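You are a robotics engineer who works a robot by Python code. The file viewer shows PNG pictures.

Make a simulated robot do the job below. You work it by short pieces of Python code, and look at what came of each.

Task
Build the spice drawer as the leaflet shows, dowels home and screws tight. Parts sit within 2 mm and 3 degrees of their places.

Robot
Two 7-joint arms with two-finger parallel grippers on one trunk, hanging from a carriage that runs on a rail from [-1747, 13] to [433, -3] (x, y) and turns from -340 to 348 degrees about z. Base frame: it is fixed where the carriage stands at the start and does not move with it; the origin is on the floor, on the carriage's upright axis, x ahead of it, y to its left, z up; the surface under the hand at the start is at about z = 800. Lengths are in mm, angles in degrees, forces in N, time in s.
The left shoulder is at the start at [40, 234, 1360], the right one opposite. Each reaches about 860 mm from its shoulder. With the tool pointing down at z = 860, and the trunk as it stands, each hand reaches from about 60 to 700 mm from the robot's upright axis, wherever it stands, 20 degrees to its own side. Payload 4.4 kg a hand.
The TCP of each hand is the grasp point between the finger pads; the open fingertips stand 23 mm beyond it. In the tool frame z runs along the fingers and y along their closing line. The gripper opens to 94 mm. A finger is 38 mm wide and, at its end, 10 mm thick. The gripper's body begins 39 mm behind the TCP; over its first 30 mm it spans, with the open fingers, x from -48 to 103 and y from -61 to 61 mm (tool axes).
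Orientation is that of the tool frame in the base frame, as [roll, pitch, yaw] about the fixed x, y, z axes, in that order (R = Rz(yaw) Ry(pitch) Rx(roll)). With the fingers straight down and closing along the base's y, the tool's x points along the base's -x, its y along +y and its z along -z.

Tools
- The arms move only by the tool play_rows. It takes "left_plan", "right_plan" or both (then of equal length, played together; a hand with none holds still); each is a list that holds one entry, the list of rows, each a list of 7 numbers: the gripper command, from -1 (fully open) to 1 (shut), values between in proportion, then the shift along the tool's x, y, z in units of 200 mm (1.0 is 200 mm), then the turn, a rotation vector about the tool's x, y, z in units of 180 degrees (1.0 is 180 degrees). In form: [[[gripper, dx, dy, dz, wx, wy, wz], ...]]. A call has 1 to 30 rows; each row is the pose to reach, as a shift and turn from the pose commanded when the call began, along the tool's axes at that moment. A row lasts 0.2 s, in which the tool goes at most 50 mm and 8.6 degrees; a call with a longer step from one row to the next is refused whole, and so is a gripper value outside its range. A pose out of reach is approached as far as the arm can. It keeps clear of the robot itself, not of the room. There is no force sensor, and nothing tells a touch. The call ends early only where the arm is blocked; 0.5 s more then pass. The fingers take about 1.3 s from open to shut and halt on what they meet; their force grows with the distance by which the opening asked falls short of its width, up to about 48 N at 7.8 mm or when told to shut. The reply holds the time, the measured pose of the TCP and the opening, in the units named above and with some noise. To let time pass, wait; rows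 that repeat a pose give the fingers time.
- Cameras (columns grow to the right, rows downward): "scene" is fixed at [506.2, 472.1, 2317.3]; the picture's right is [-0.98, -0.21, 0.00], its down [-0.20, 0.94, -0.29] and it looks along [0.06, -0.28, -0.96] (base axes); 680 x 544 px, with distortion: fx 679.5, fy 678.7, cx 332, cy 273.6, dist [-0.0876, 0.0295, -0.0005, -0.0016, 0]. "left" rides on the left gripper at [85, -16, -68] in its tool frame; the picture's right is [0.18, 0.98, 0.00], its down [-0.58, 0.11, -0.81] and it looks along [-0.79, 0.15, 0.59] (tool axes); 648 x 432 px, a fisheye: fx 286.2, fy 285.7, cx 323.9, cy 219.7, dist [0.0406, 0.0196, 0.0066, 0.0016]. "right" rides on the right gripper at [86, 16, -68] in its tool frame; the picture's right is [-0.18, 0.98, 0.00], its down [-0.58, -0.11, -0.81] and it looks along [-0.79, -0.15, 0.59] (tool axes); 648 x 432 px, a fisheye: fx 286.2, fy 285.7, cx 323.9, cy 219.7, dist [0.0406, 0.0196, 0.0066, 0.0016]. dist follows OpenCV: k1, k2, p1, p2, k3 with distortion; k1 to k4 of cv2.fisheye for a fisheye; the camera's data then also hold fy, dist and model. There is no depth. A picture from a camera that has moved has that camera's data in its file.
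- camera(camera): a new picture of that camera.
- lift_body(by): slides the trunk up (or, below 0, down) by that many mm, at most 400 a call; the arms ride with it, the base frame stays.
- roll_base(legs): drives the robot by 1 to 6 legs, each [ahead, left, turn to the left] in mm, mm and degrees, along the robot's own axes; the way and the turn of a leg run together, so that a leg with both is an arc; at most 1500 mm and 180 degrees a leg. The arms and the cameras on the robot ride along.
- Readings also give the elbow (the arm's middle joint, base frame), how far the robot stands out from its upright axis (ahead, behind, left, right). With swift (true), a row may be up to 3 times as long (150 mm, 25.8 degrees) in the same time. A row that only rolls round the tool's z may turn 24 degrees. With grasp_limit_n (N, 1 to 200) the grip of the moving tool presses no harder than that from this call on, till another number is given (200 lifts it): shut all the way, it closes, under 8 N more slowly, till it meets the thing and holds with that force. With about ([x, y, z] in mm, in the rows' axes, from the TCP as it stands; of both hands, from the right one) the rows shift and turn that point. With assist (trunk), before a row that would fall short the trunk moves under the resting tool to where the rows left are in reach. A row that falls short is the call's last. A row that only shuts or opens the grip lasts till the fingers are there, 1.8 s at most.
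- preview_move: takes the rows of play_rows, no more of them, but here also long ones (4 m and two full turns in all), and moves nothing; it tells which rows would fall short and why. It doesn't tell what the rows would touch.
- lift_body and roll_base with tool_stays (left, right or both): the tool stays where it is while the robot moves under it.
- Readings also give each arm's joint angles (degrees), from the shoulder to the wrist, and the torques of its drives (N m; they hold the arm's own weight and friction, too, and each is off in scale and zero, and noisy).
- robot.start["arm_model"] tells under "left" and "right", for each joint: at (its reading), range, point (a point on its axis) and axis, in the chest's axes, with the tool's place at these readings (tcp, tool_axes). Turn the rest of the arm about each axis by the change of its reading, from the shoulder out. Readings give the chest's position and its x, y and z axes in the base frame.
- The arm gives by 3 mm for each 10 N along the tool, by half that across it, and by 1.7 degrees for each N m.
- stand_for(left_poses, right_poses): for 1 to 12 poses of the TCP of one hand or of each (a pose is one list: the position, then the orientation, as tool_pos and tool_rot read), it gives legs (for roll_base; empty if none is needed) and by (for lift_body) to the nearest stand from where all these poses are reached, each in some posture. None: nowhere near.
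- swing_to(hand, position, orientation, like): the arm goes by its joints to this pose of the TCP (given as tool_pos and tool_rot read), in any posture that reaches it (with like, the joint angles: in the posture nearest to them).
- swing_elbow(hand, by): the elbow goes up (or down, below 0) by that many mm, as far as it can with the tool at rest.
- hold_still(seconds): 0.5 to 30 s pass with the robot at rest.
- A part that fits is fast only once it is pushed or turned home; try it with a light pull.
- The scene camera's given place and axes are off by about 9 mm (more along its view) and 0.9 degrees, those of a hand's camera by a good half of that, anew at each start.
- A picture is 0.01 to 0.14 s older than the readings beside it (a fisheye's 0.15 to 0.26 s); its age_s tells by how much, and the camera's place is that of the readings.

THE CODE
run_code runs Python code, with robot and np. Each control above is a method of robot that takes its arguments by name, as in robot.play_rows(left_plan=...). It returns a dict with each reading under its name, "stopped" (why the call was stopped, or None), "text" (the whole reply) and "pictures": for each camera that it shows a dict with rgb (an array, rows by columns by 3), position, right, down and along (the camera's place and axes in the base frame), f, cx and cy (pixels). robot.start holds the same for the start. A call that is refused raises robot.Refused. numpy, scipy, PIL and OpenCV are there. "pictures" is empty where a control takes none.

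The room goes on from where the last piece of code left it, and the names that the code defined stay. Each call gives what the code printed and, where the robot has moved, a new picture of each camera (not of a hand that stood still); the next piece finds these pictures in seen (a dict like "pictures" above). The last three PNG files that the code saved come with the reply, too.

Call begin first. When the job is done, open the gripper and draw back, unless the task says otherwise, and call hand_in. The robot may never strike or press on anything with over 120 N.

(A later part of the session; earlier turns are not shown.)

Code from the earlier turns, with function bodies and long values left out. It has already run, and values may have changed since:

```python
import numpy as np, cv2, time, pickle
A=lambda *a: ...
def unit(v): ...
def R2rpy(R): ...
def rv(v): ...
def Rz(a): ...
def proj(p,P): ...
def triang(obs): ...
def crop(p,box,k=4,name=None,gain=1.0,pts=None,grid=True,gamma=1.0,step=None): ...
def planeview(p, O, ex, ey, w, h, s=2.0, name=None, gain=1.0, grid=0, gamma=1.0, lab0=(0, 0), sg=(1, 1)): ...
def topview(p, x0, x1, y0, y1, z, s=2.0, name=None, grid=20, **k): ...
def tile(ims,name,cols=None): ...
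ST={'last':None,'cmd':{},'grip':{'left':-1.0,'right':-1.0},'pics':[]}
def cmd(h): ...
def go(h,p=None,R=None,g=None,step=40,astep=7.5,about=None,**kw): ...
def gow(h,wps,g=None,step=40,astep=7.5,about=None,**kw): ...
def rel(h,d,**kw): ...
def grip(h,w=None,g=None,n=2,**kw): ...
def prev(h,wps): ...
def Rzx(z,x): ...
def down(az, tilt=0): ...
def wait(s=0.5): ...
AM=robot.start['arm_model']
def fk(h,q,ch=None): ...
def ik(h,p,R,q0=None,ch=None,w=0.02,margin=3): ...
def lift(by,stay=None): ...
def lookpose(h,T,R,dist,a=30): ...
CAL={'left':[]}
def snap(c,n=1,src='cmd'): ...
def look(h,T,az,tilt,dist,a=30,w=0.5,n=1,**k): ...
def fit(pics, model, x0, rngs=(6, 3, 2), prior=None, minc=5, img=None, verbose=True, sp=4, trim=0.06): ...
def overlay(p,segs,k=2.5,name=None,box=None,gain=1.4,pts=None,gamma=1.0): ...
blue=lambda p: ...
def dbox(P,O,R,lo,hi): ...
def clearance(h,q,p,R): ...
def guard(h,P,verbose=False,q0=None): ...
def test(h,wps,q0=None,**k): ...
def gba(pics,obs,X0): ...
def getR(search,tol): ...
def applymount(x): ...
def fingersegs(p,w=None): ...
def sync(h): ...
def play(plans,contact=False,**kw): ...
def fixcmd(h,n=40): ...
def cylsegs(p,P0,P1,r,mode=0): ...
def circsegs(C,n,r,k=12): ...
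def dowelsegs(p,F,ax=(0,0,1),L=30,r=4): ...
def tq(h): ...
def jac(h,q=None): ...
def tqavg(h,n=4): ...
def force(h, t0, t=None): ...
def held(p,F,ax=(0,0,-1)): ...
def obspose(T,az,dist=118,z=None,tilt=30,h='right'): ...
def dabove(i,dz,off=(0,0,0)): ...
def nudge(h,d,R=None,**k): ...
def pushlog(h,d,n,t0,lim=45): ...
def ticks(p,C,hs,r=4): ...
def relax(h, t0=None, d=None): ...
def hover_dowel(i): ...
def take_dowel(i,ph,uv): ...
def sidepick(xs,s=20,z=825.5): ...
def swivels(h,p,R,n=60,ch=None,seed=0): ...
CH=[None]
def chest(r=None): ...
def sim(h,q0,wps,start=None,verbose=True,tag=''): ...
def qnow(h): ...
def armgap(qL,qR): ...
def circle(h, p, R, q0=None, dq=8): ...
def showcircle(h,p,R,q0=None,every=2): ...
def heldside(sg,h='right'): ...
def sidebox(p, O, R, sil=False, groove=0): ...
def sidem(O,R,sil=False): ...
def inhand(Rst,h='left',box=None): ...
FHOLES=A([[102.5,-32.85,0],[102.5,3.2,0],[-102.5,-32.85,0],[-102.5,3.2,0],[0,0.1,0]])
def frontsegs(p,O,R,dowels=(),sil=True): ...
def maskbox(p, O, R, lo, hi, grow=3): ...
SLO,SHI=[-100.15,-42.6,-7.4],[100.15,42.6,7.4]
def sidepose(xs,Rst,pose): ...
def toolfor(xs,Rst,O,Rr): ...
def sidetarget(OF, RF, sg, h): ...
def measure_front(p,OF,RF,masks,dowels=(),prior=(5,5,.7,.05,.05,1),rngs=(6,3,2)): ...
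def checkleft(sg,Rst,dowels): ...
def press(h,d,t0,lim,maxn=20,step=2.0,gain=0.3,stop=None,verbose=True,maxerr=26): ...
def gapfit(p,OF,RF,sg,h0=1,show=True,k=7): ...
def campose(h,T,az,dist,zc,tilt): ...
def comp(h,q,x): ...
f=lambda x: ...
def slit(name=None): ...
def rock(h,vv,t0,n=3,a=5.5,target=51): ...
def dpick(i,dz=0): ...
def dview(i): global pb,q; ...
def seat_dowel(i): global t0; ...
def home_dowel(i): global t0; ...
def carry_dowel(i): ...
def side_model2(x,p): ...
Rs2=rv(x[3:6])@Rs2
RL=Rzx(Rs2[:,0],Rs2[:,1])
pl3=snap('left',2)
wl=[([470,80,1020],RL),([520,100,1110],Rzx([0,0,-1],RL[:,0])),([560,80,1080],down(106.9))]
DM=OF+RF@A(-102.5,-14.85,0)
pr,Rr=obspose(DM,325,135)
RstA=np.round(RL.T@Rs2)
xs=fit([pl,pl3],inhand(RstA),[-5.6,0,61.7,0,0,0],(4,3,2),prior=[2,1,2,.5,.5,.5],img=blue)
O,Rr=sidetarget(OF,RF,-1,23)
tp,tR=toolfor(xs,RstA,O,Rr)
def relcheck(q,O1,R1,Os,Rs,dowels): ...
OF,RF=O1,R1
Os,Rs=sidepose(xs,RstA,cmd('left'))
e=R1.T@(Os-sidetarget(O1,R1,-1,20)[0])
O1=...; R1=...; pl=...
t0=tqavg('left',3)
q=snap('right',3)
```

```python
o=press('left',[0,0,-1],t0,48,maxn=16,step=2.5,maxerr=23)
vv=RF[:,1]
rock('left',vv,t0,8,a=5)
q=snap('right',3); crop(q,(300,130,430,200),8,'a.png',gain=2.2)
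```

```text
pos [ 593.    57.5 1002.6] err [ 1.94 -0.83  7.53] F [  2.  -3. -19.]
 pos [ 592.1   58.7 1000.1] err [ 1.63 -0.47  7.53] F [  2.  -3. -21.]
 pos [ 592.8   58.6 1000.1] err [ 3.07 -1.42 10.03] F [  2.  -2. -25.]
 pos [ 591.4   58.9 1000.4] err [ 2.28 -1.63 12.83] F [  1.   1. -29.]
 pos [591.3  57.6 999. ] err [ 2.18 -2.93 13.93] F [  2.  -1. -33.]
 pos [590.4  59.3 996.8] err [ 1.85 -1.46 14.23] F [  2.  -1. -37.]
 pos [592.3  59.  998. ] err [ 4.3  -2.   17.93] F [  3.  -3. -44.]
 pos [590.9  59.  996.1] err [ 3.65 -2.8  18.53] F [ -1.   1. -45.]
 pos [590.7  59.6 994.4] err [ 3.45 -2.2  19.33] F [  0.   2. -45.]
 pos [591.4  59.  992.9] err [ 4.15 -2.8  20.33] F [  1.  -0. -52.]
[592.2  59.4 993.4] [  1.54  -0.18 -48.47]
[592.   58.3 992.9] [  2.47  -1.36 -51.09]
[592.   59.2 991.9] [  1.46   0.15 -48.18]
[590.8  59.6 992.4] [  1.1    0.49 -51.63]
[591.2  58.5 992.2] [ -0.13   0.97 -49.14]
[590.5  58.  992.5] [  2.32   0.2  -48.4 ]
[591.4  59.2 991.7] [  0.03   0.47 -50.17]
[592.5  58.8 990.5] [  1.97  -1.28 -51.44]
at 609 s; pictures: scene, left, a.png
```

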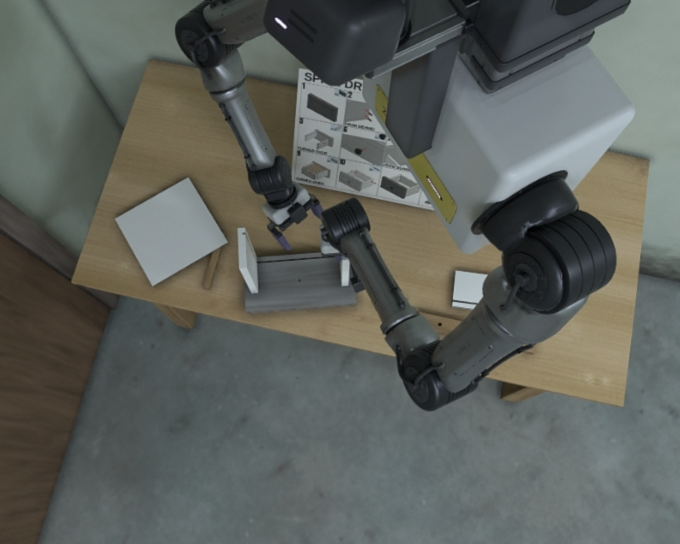

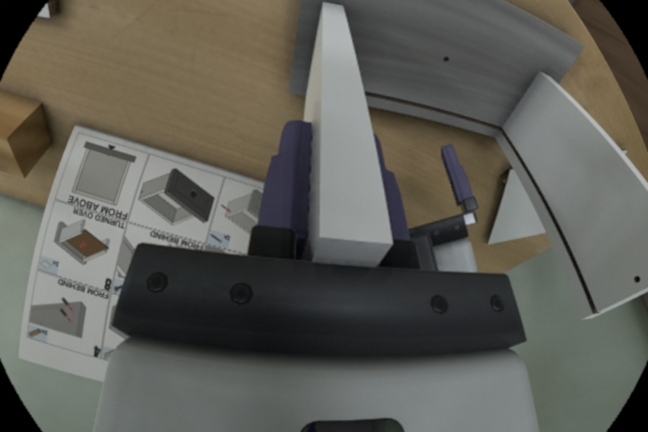

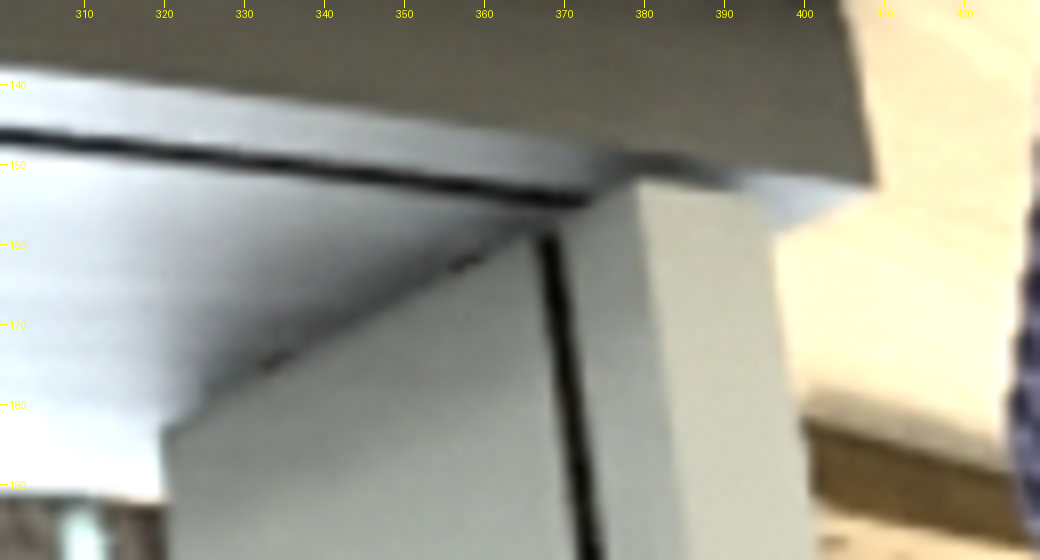

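```python
ims=[]
for k in range(2):
    rock('left',vv,t0,6,a=7,target=54)
    q=snap('right',3); ims.append(crop(q,(340,138,420,168),12,gain=2.2))
tile(ims,'a.png',1)
```

```text
[591.7  58.  990.4] [  0.04   0.43 -48.17]
[591.3  57.7 989.5] [  2.99  -1.26 -51.35]
[592.   58.6 989.7] [  0.35   0.48 -52.51]
[591.4  58.8 989.5] [  0.37   0.86 -50.71]
[591.5  58.3 988.1] [  2.53  -0.21 -54.19]
[590.3  58.8 988.4] [ -0.1    1.86 -52.53]
[592.5  59.9 988.3] [  1.99  -1.08 -50.6 ]
[593.   58.7 988.8] [  3.17  -1.42 -56.36]
left t=639.3 pos [592.1  56.1 987.2] err [ 2.8   0.99 22.18] rerr [0.23 0.06 0.09] open 14.9 q [19, 9, -93, 96, 19, -86, -22] STOPPED stopped in row 6 (left hand): the arm was blocked; the commanded pose is now the measured one
time: 639.3
left_tool_pos: [592.1, 56.1, 987.2]
left_tool_rot: [-180.0, -0.1, 107.1]
left_opening: 14.9
left_joint angles: [19.3, 8.8, -93.2, 96.0, 18.7, -86.3, -22.1]
left_joint torques: [5.23, -5.47, 5.09, 8.12, -0.15, 0.19, -0.07]
left_elbow: [379.9, 301.5, 1200.7]
right_tool_pos: [709.1, -12.9, 878.5]
right_tool_rot: [-179.9, 29.7, -35.0]
right_opening: 94.0
right_joint angles: [37.6, 37.6, -121.4, 83.0, 61.0, -8.8, -43.0]
right_joint torques: [8.9, 2.19, 0.92, 3.42, 0.36, 0.23, -0.23]
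right_elbow: [883.9, -191.6, 1296.4]
left joints allow a turn about the tool's z of: [200.0, -170.0]
trun
Traceback (most recent call last):
  File "code101", line 4, in <module>
    rock('left',vv,t0,6,a=7,target=54)
    ~~~~^^^^^^^^^^^^^^^^^^^^^^^^^^^^^^
  File "code82", line 5, in rock
    nudge(h,vv*dd,quiet=True,contact=True)
    ~~~~~^^^^^^^^^^^^^^^^^^^^^^^^^^^^^^^^^
  File "code41", line 4, in nudge
    return play({h:(interp(p,R0,p+A(d),R,step=3)+[(p+A(d),R)],ST['grip'][h])},**k)
Stop: stopped in row 6 (left hand): the arm was blocked; the commanded pose is now the measured one
at 639 s; pictures: scene
```

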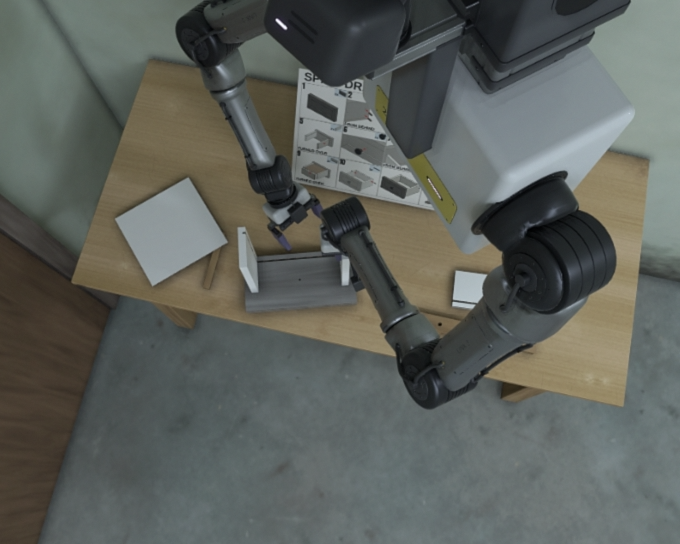

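```python
q=snap('right',3); i1=crop(q,(340,138,420,168),12,gain=2.2)
grip('left',50,quiet=True); rel('left',[0,0,80],step=15,quiet=True); wait(.5)
pl=snap('left',3)
OF,RF=measure_front(pl,OF+A(0,-2,0),RF,[sidetarget(OF,RF,s,0)+(SLO,SHI) for s in (1,-1)]); print(OF,R2rpy(RF))
go('right',[760,-60,960],down(335,10),quiet=True)
gow('left',[([560,220,1070],None)],quiet=True)
lift(-90)
TA0=OF+RF@A(-102.5,-14.85,0); TB0=OF+RF@A(102.5,-14.85,0)
pl_,Rl_=campose('left',TA0,80,300,829,52); print(pl_)
test('left',[([600,300,950],down(90,30)),(pl_+A(0,0,40),Rl_),(pl_,Rl_)]); i1.save('a.png')
```

```text
fit [-0.16 -0.57 -0.22 -0.    0.    0.16] n 80 med px 0.10
[685.35  98.8  825.95] [-0.02  0.01 17.2 ]
chest [429.3, -3.5, 1466.6] None
[640.33 245.02 850.41]
left [  28.   15.  -70.   55.   92.  -75. -120.] elbow [ 400.  370. 1145.] clear (np.float64(75.3933085895485), 'body', 'table')
at 647 s; pictures: scene, right, left, a.png
```

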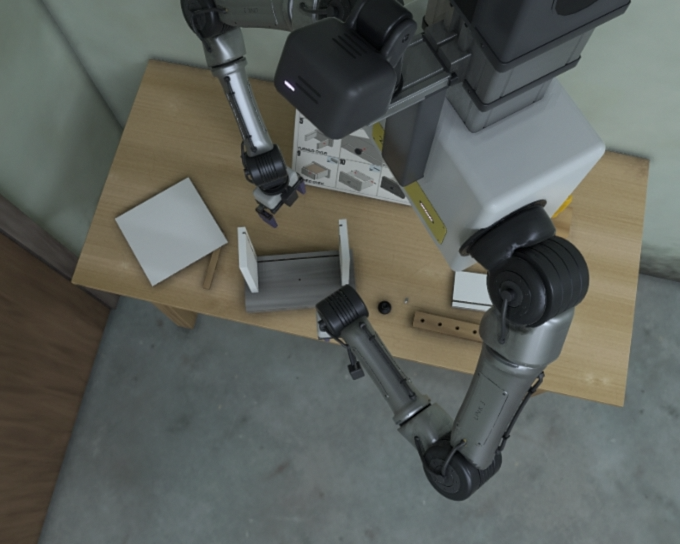

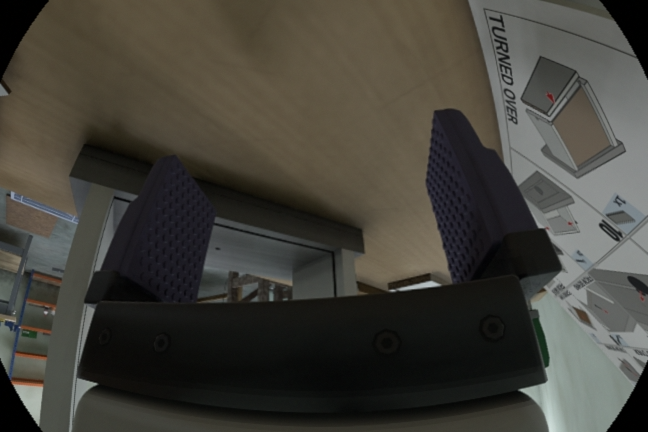

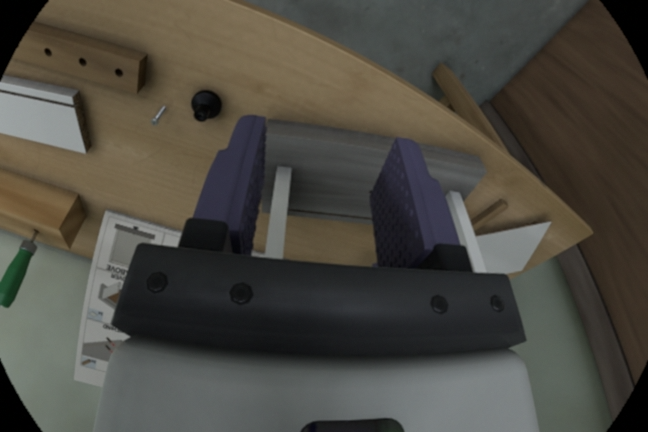

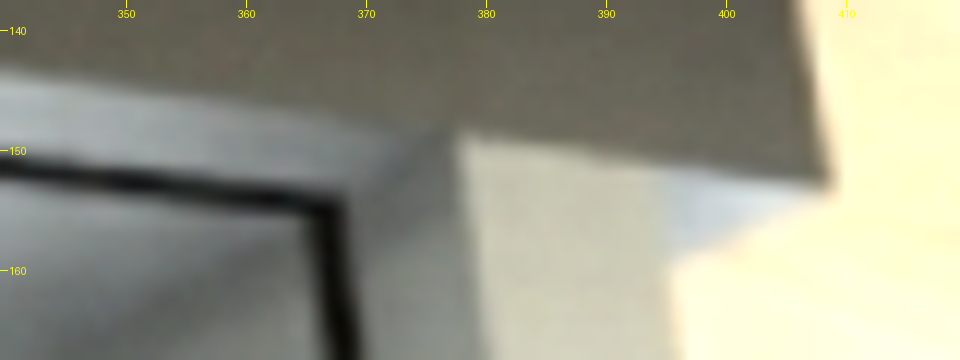

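```python
rel('right',[0,0,50],quiet=True)
gow('left',[([600,300,950],down(90,30)),(pl_+A(0,0,40),Rl_),(pl_,Rl_)],step=25); wait(.5)
p=snap('left',4); ims=[]
for T in (TA0,TB0):
    u,v=proj(p,T)[0]; ims.append(crop(p,(u-45,v-14,u+45,v+16),12,gain=1.8))
tile(ims,'a.png',1)
```

```text
left t=651.2 pos [636.8 244.7 849.6] err [-3.53 -0.32 -0.81] rerr [-0.27  0.17 -0.26] open 49.7 q [30, 15, -75, 55, 96, -73, -120]
at 652 s; pictures: scene, right, left, a.png
```

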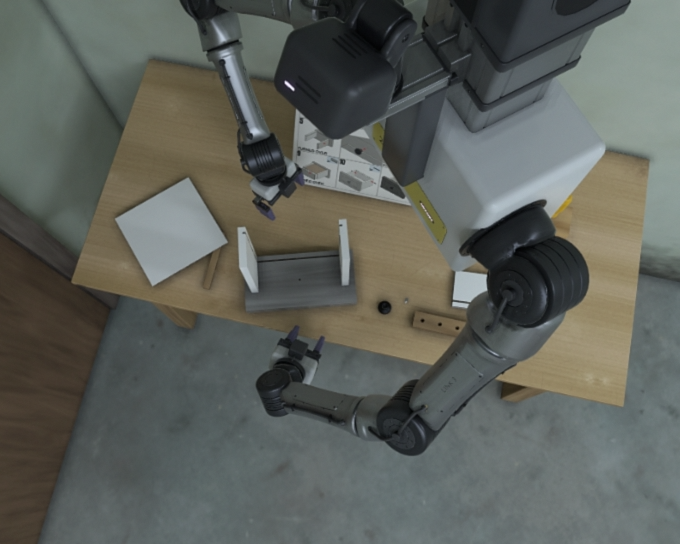

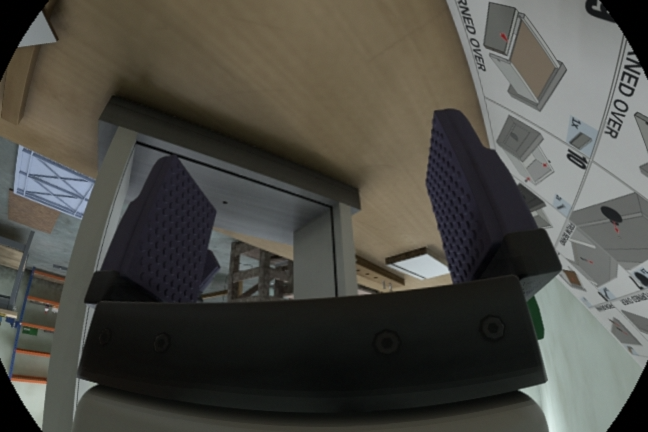

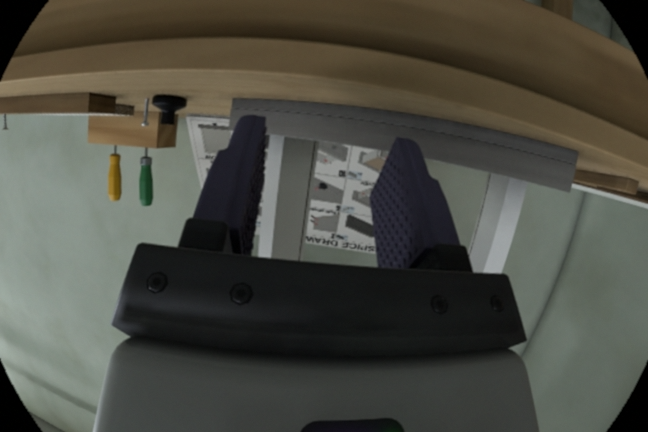

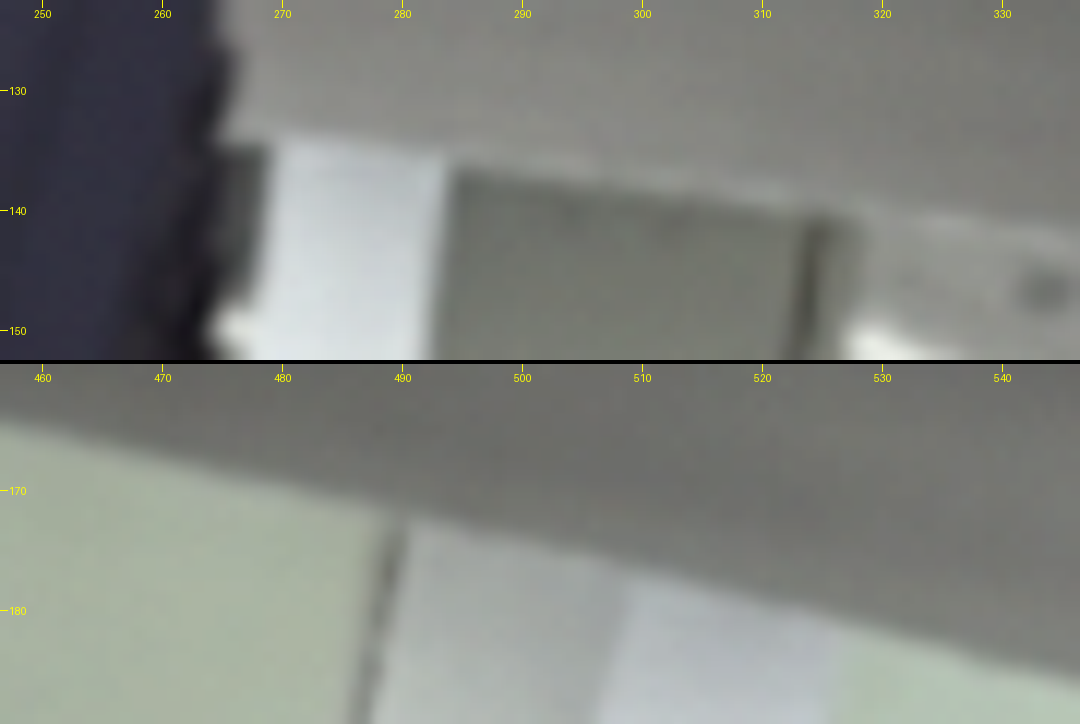

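```python
gow('left',[(cmd('left')[0]+A(-10,20,70),None),([480,260,950],down(110,30))],quiet=True); grip('left',94,quiet=True)
KP=[]
for T,az,tilt,dist,a in [([450,100,815],100,38,185,33),([450,100,815],150,25,190,33),([440,95,815],130,-8,165,28)]:
    print(lookpose('left',A(T),down(az,tilt),dist,a))
    KP.append(look('left',T,az,tilt,dist,a,n=3))
ims=[]
for p in KP:
    u,v=proj(p,[448,98,815])[0]; ims.append(crop(p,(u-70,v-45,u+70,v+45),6.5,gain=2,gamma=.7))
tile(ims,'a.png',2)
```

```text
[435.86 163.68 873.66]
[401.1  124.33 889.45]
[453.02  81.78 890.28]
at 661 s; pictures: scene, left, a.png
```

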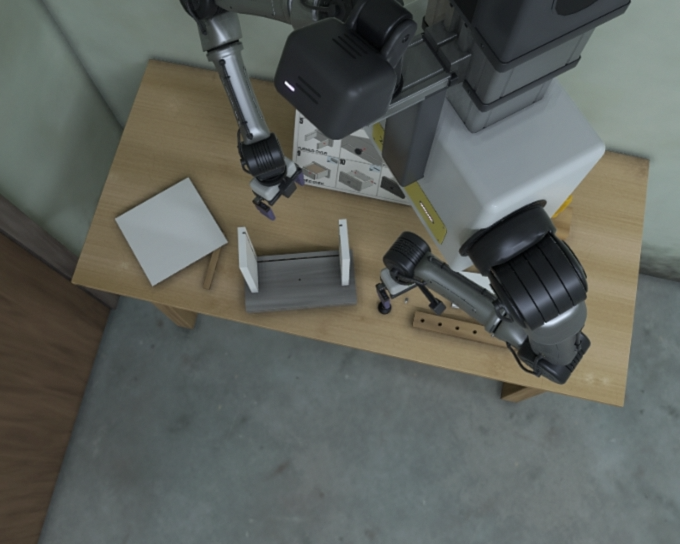

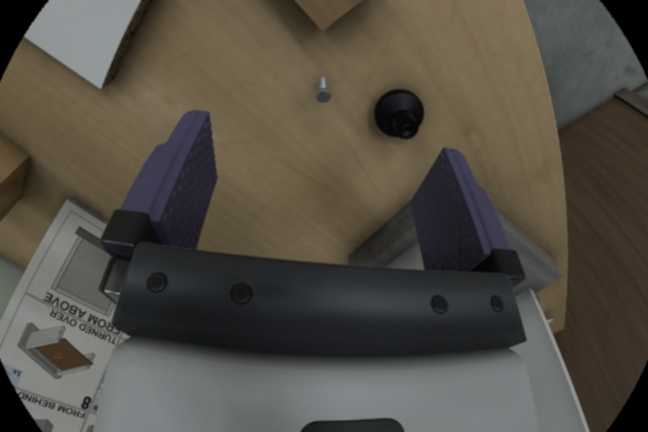

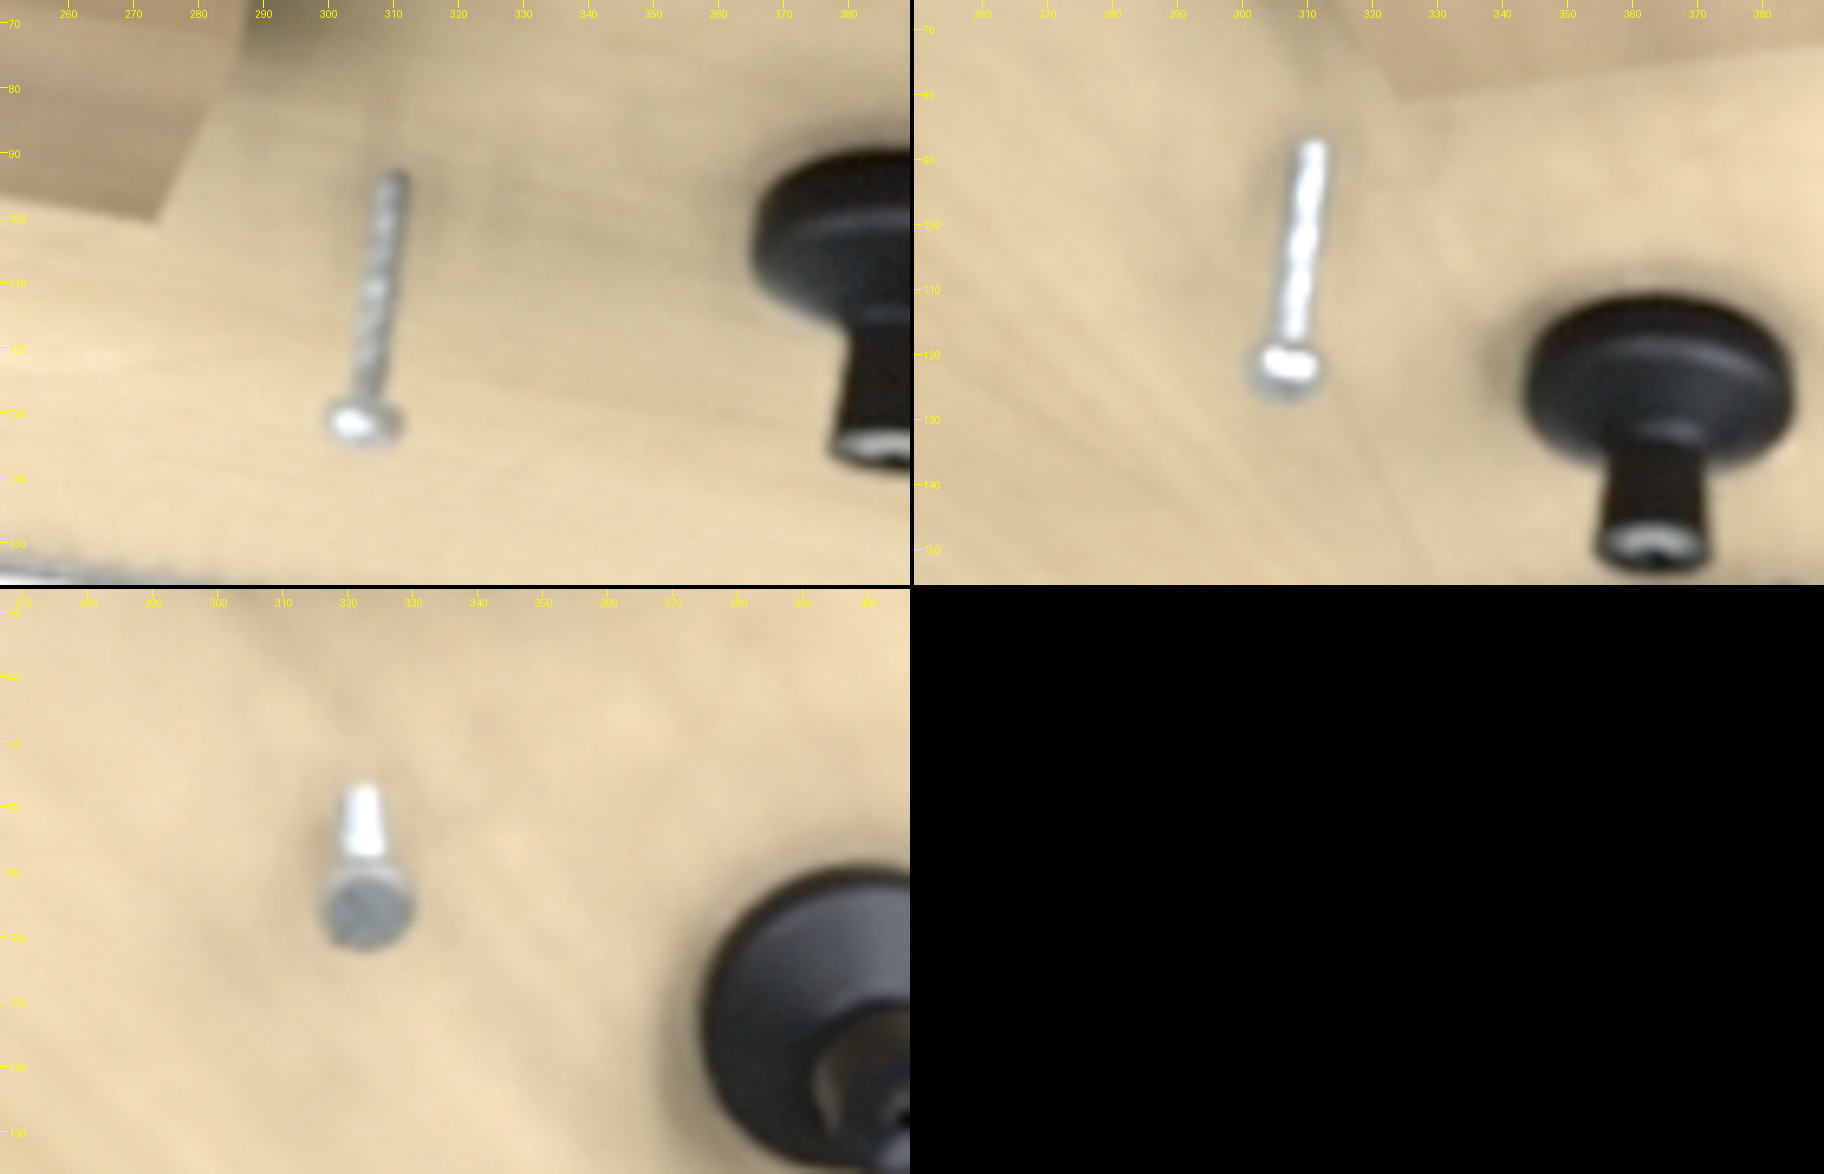

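```python
print(triang(list(zip(KP,[(305.5,133.5),(306.5,124.3),(323,96.5)]))), triang(list(zip(KP,[(310,93.5),(311,88),(322.5,79)]))))
kt=triang(list(zip(KP,[(386.3,136.8),(363.2,150.5),(406,128)]))); print(kt); KT=kt[0]
p=KP[0]; lat=unit(np.cross([0,0,1],KT-p['position']))
planeview(p,A(KT[0],KT[1],835)-lat*25,lat,A(0,0,-1),50,45,14,'a.png',gain=2.5,gamma=.6,grid=5,lab0=(-25,835),sg=(1,-1))
```

```text
(array([441.1 ,  93.57, 828.74]), [[-0.9, -0.8], [0.3, 0.6], [0.3, 0.7]]) (array([440.58,  94.1 , 801.6 ]), [[-0.7, -0.8], [0.5, 0.6], [-0.1, 0.6]])
(array([484.89, 117.96, 827.56]), [[-0.6, -0.6], [0.1, 0.2], [0.4, 0.5]])
at 661 s; pictures: a.png
```

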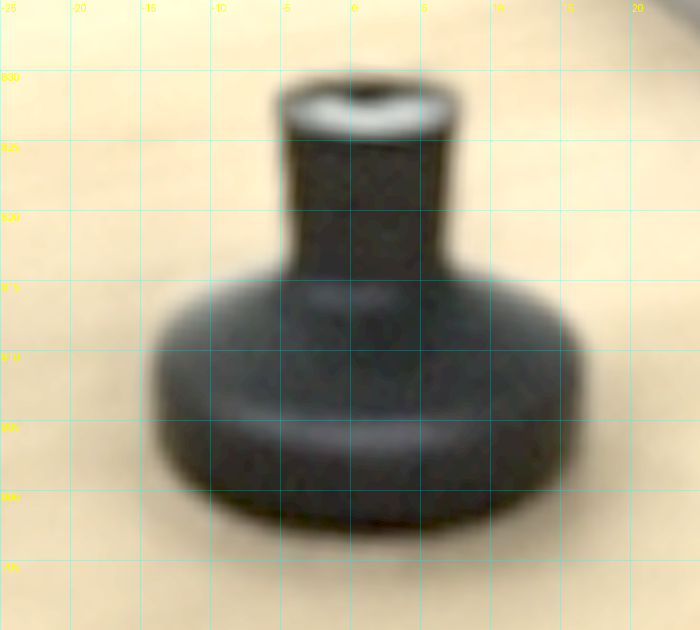

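```python
def tm(x,p): return [(A(500,x[0],800),A(950,x[1],800),0)]
def rb_(p): a=p['rgb'].astype(float); return a[...,0]-a[...,2]
xe=fit(CAL['left']+CAL['right'],tm,[215,213],(10,5,3),img=rb_)
topview(CAL['left'][6],500,950,150,260,800,3,'a.png',gain=1.5)
gow('left',[([450,150,980],down(120,10)),([500,260,980],down(107,30))],quiet=True)
Rg=down(107.2,55)
pg=OF+RF@A(-102.5,-2,62)
print(pg)
wl=[(pg-Rg[:,2]*90,Rg),(pg,Rg)]
q_=sim('left',qnow('left'),wl)
OF2=A(690,197,826); Tm=Rz(-17.2)
pg2=OF2+Tm@(pg-OF); q_=sim('left',q_,[(pg2,Tm@Rg),(pg2-Tm@Rg[:,2]*70,None)])
Rh=Rzx([0,-1,0],[-1,0,0]); pf=OF2+A(0,63-20,-13.2)
q2=sim('left',q_,[([600,380,900],Rzx([0,-1,-.5],[-1,0,0])),(pf+A(0,90,0),Rh),(pf,Rh)])
Rh=Rzx([0,-1,0],[1,0,0])
q2=sim('left',q_,[([600,380,900],Rzx([0,-1,-.5],[1,0,0])),(pf+A(0,90,0),Rh),(pf,Rh)])
```

```text
fit [219.39 216.38] n 769 med px 0.48
[588.03  66.61 887.96]
 left [566. 137. 940.] q [-1, 27, -52, 102, 71, -60, -82] elb [ 217.  319. 1121.] clr 84 cam/table e 0 mg 29
 left [588.  67. 888.] q [-2, 17, -57, 90, 66, -55, -85] elb [ 253.  266. 1100.] clr 30 cam/table e 0 mg 40
 left [588. 195. 888.] q [11, 22, -55, 81, 81, -74, -104] elb [ 292.  345. 1120.] clr 30 cam/table e 0 mg 41
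 left [588. 252. 928.] q [14, 28, -52, 85, 85, -79, -102] elb [ 282.  380. 1137.] clr 117 cam/table e 0 mg 36
 left [600. 380. 900.] q [26, 23, -49, 51, 97, -93, -36] elb [ 357.  407. 1157.] clr 149 body/table e 0 mg 22
 left [690. 330. 813.] q [34, 2, -48, 10, 103, -92, -54] elb [ 483.  340. 1165.] clr 137 body/table e 80 mg 8
 left [690. 240. 813.] q [30, -3, -54, 10, 109, -90, -54] elb [ 490.  299. 1153.] clr 47 body/table e 69 mg 8
 left [600. 380. 900.] q [27, 35, -62, 81, 90, -73, -171] elb [ 300.  449. 1185.] clr 149 body/table e 98 mg 1
 left [690. 330. 813.] q [20, 13, -41, 54, 90, -81, -171] elb [ 377.  348. 1128.] clr 137 body/table e 162 mg 1
 left [690. 240. 813.] q [18, 11, -49, 59, 90, -75, -171] elb [ 375.  324. 1118.] clr 47 body/table e 154 mg 1
at 663 s; pictures: scene, left, a.png
```

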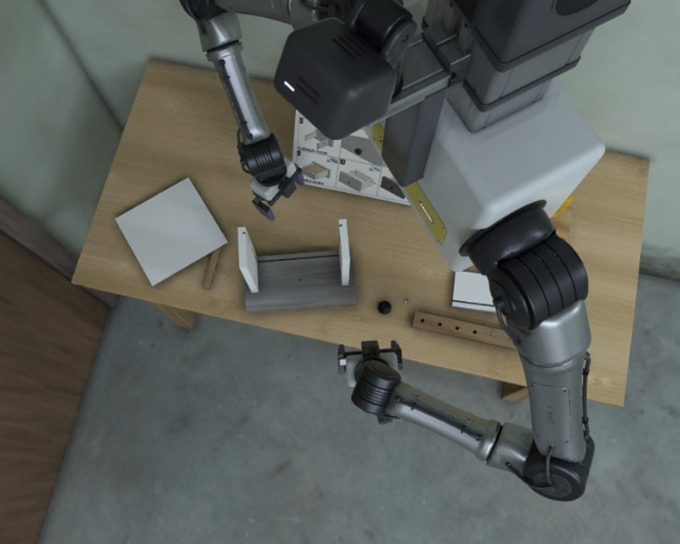

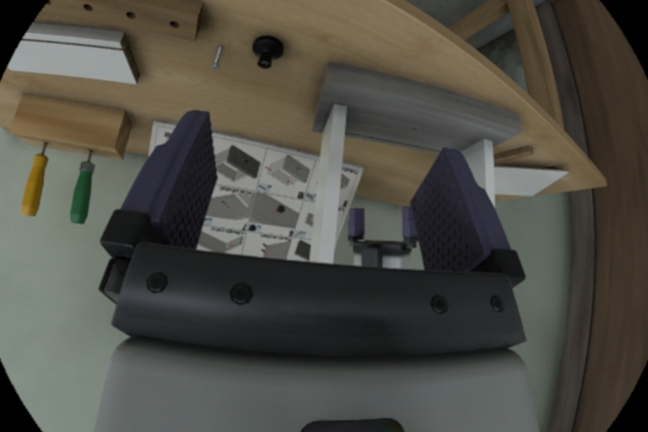

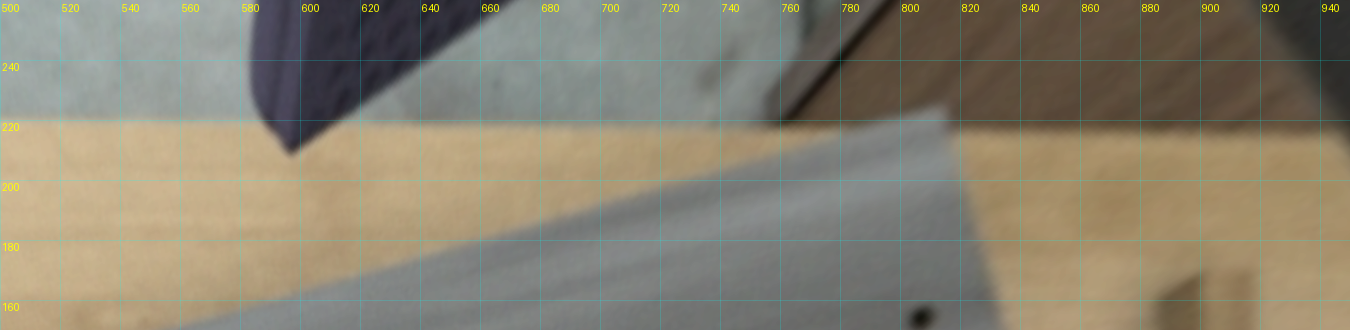

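```python
def best(h,p,R,n=8,seeds=None,wq=None):
    out=[]; lo,hi=A(AM[h]['range']).T; rs=np.random.RandomState(1)
    S=list(seeds or [])+[A(20,30,-80,90,0,-60,0)+A(30,20,35,20,70,40,70)*rs.randn(7) for i in range(n)]
    for s in S:
        q,e=ik(h,p,R,s,w=0.01,margin=6)
        if e<1.5:
            c=clearance(h,q,p,R); out.append((min(c[0],80)+min(np.min(np.minimum(q-lo,hi-q)[:6]),30),q,c))
    return max(out,key=lambda o:o[0]) if out else None
def drawerposes(x0,y0,ya):
    a=Rz(ya)@A(1,0,0); D=A(x0,y0,863.5); Z=A(0,0,1)
    Rk_=Rzx(a*np.cos(np.radians(25))-Z*np.sin(np.radians(25)),Z)
    Rs_=Rzx(-a*np.cos(np.radians(30))-Z*np.sin(np.radians(30)),Z)
    return {'knob':('right',D-a*41-Rk_@A(6,0,16),Rk_),'drive':('left',D+a*180,Rzx(-a,np.cross(Z,-a)*-1)),'drive2':('left',D+a*230,Rzx(-a,np.cross(Z,-a)*-1)),'screw':('left',D+a*40+Z*10,Rs_),
      'drvpick':('left',A(248,-160,965),down(100)),'drvup':('left',A(248,-160,1060),down(100))}
tt=time.time()
for X,hd,z in [(430,20,1400),(430,30,1380),(380,20,1380),(300,20,1380)]:
  for x0,y0,ya in [(680,120,90),(680,110,110)]:
    CH[0]=(A(X,-3,z),Rz(hd)); print('----',X,hd,z,'|',x0,y0,ya)
    for k,(h,p,R) in drawerposes(x0,y0,ya).items():
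        b=best(h,p,R,5); print('  ',k,None if b is None else (b[1].round().astype(int).tolist(),fk(h,b[1])[2][3].round(),'%.0f %s/%s'%b[2]))
CH[0]=None; print(time.time()-tt)
```

```text
---- 430 20 1400 | 680 120 90
   knob ([48, 28, -131, 100, -72, -37, -59], array([ 827., -273., 1157.]), '32 elbow/leaflet')
   drive ([48, 31, -127, 54, 13, 83, 112], array([ 551.,  473., 1164.]), '110 body/table')
   drive2 ([47, 31, -127, 44, 13, 92, 113], array([ 547.,  472., 1160.]), '159 body/table')
   screw ([16, 34, -62, 91, 98, -53, 86], array([ 419.,  442., 1091.]), '68 body/table')
   drvpick ([-37, 5, -98, 101, -38, -99, -7], array([ 172.,  157., 1101.]), '-7 body/drivers')
   drvup ([-49, 5, -96, 111, -52, -105, -18], array([ 119.,  133., 1156.]), '88 body/drivers')
---- 430 20 1400 | 680 110 110
   knob ([59, 24, -141, 94, -103, -30, -29], array([ 863., -238., 1198.]), '55 body/table')
   drive ([37, 44, -115, 74, 19, 65, 101], array([ 460.,  513., 1163.]), '86 body/table')
   drive2 ([38, 47, -116, 69, 18, 71, 102], array([ 449.,  524., 1173.]), '132 body/table')
   screw ([9, 38, -64, 99, 92, -31, 101], array([ 376.,  449., 1094.]), '68 body/table')
   drvpick ([-37, 5, -98, 101, -38, -99, -7], array([ 172.,  157., 1101.]), '-7 body/drivers')
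   drvup ([-49, 5, -96, 111, -52, -105, -18], array([ 119.,  133., 1156.]), '88 body/drivers')
---- 430 30 1380 | 680 120 90
   knob ([45, 36, -128, 107, -68, -43, -65], array([ 863., -258., 1142.]), '43 fore/leaflet')
   drive ([22, 21, -45, 50, 121, -99, -32], array([ 425.,  396., 1057.]), '110 body/table')
   drive2 ([27, 20, -43, 40, 119, -106, -37], array([ 449.,  406., 1070.]), '159 body/table')
   screw ([22, 27, -66, 89, 96, -61, 89], array([ 395.,  418., 1064.]), '68 body/table')
   drvpick ([-44, 12, -94, 107, -45, -96, -21], array([  99.,  131., 1113.]), '-7 body/drivers')
   drvup ([-49, 10, -100, 117, -54, -108, -27], array([  80.,  108., 1141.]), '88 body/drivers')
---- 430 30 1380 | 680 110 110
   knob ([58, 33, -141, 103, -91, -34, -42], array([ 904., -217., 1189.]), '55 body/table')
   drive ([46, 38, -120, 74, 16, 64, 108], array([ 429.,  507., 1152.]), '86 body/table')
   drive2 ([47, 41, -121, 70, 15, 70, 109], array([ 416.,  518., 1161.]), '132 body/table')
   screw ([16, 33, -68, 98, 88, -39, 104], array([ 348.,  426., 1065.]), '68 body/table')
   drvpick ([-44, 12, -94, 107, -45, -96, -21], array([  99.,  131., 1113.]), '-7 body/drivers')
   drvup ([-49, 10, -100, 117, -54, -108, -27], array([  80.,  108., 1141.]), '88 body/drivers')
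---- 380 20 1380 | 680 120 90
   knob ([53, 31, -130, 100, -75, -32, -53], array([ 796., -285., 1164.]), '23 elbow/leaflet')
   drive ([51, 28, -126, 50, 14, 85, 117], array([ 525.,  463., 1151.]), '110 body/table')
   drive2 ([50, 28, -126, 39, 14, 94, 118], array([ 522.,  459., 1145.]), '159 body/table')
   screw ([20, 30, -60, 87, 98, -58, 89], array([ 403.,  432., 1069.]), '68 body/table')
   drvpick ([-40, 3, -90, 106, -41, -100, -18], array([ 113.,  136., 1094.]), '-7 body/drivers')
   drvup ([-60, 0, -85, 115, -61, -98, -34], array([  44.,   93., 1190.]), '88 body/drivers')
---- 380 20 1380 | 680 110 110
   knob ([64, 26, -141, 93, -112, -30, -16], array([ 829., -244., 1206.]), '55 body/table')
   drive ([42, 43, -114, 74, 20, 63, 106], array([ 434.,  514., 1152.]), '86 body/table')
   drive2 ([42, 46, -115, 70, 19, 69, 107], array([ 422.,  525., 1162.]), '132 body/table')
   screw ([14, 35, -62, 97, 90, -35, 106], array([ 361.,  443., 1071.]), '68 body/table')
   drvpick ([-40, 3, -90, 106, -41, -100, -18], array([ 113.,  136., 1094.]), '-7 body/drivers')
   drvup ([-60, 0, -85, 115, -61, -98, -34], array([  44.,   93., 1190.]), '88 body/drivers')
---- 300 20 1380 | 680 120 90
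   knob ([61, 30, -134, 92, -88, -32, -31], array([ 741., -268., 1197.]), '50 fore/leaflet')
   drive None
   drive2 None
   screw ([27, 21, -56, 72, 98, -65, 86], array([ 387.,  392., 1066.]), '68 body/table')
   drvpick ([-51, -6, -72, 108, -50, -91, -39], array([  16.,   70., 1141.]), '-7 body/drivers')
   drvup ([-59, -8, -80, 117, -60, -99, -46], array([  -4.,   45., 1185.]), '88 body/drivers')
---- 300 20 1380 | 680 110 110
   knob ([61, 31, -128, 82, -149, -29, 19], array([ 741., -273., 1199.]), '49 fore/leaflet')
   drive ([46, 34, -114, 62, 21, 66, 113], array([ 404.,  484., 1144.]), '86 body/table')
   drive2 ([46, 37, -115, 59, 20, 72, 114], array([ 391.,  497., 1151.]), '132 body/table')
   screw ([19, 25, -56, 85, 91, -43, 103], array([ 334.,  405., 1056.]), '68 body/table')
   drvpick ([-51, -6, -72, 108, -50, -91, -39], array([  16.,   70., 1141.]), '-7 body/drivers')
   drvup ([-59, -8, -80, 117, -60, -99, -46], array([  -4.,   45., 1185.]), '88 body/drivers')
28.350796937942505
at 663 s; pictures: none, as the robot has not moved
```

```python
grip('left',45,quiet=True)
Rg=down(107.2,50); pg=OF+RF@A(-102.5,0,75)
go('left',pg-Rg[:,2]*80,Rg,step=25); wait(.5)
pl=snap('left',2)
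O,Rr=sidetarget(OF,RF,-1,0)
x=fit([pl],lambda x,p:sidebox(p,O+x[:3],rv(x[3:6])@Rr)+frontsegs(p,OF+x[:3],RF)[:12],np.zeros(6),(6,3,2),prior=[3,3,2,.1,.1,.3],minc=4)
overlay(pl,sidem(O,Rr)(x,pl),2,'a.png',box=(150,0,500,270),gain=1.6)
```

```text
left t=666.1 pos [567.1 126.3 951.2] err [-2.22 -0.77 -1.19] rerr [-0.08 -0.09 -0.02] open 44.5 q [-1, 27, -54, 106, 62, -62, -73] 
fit [-1.86  8.04 -2.97  0.   -0.01  2.5 ] n 146 med px 0.15
at 667 s; pictures: scene, left, a.png
```

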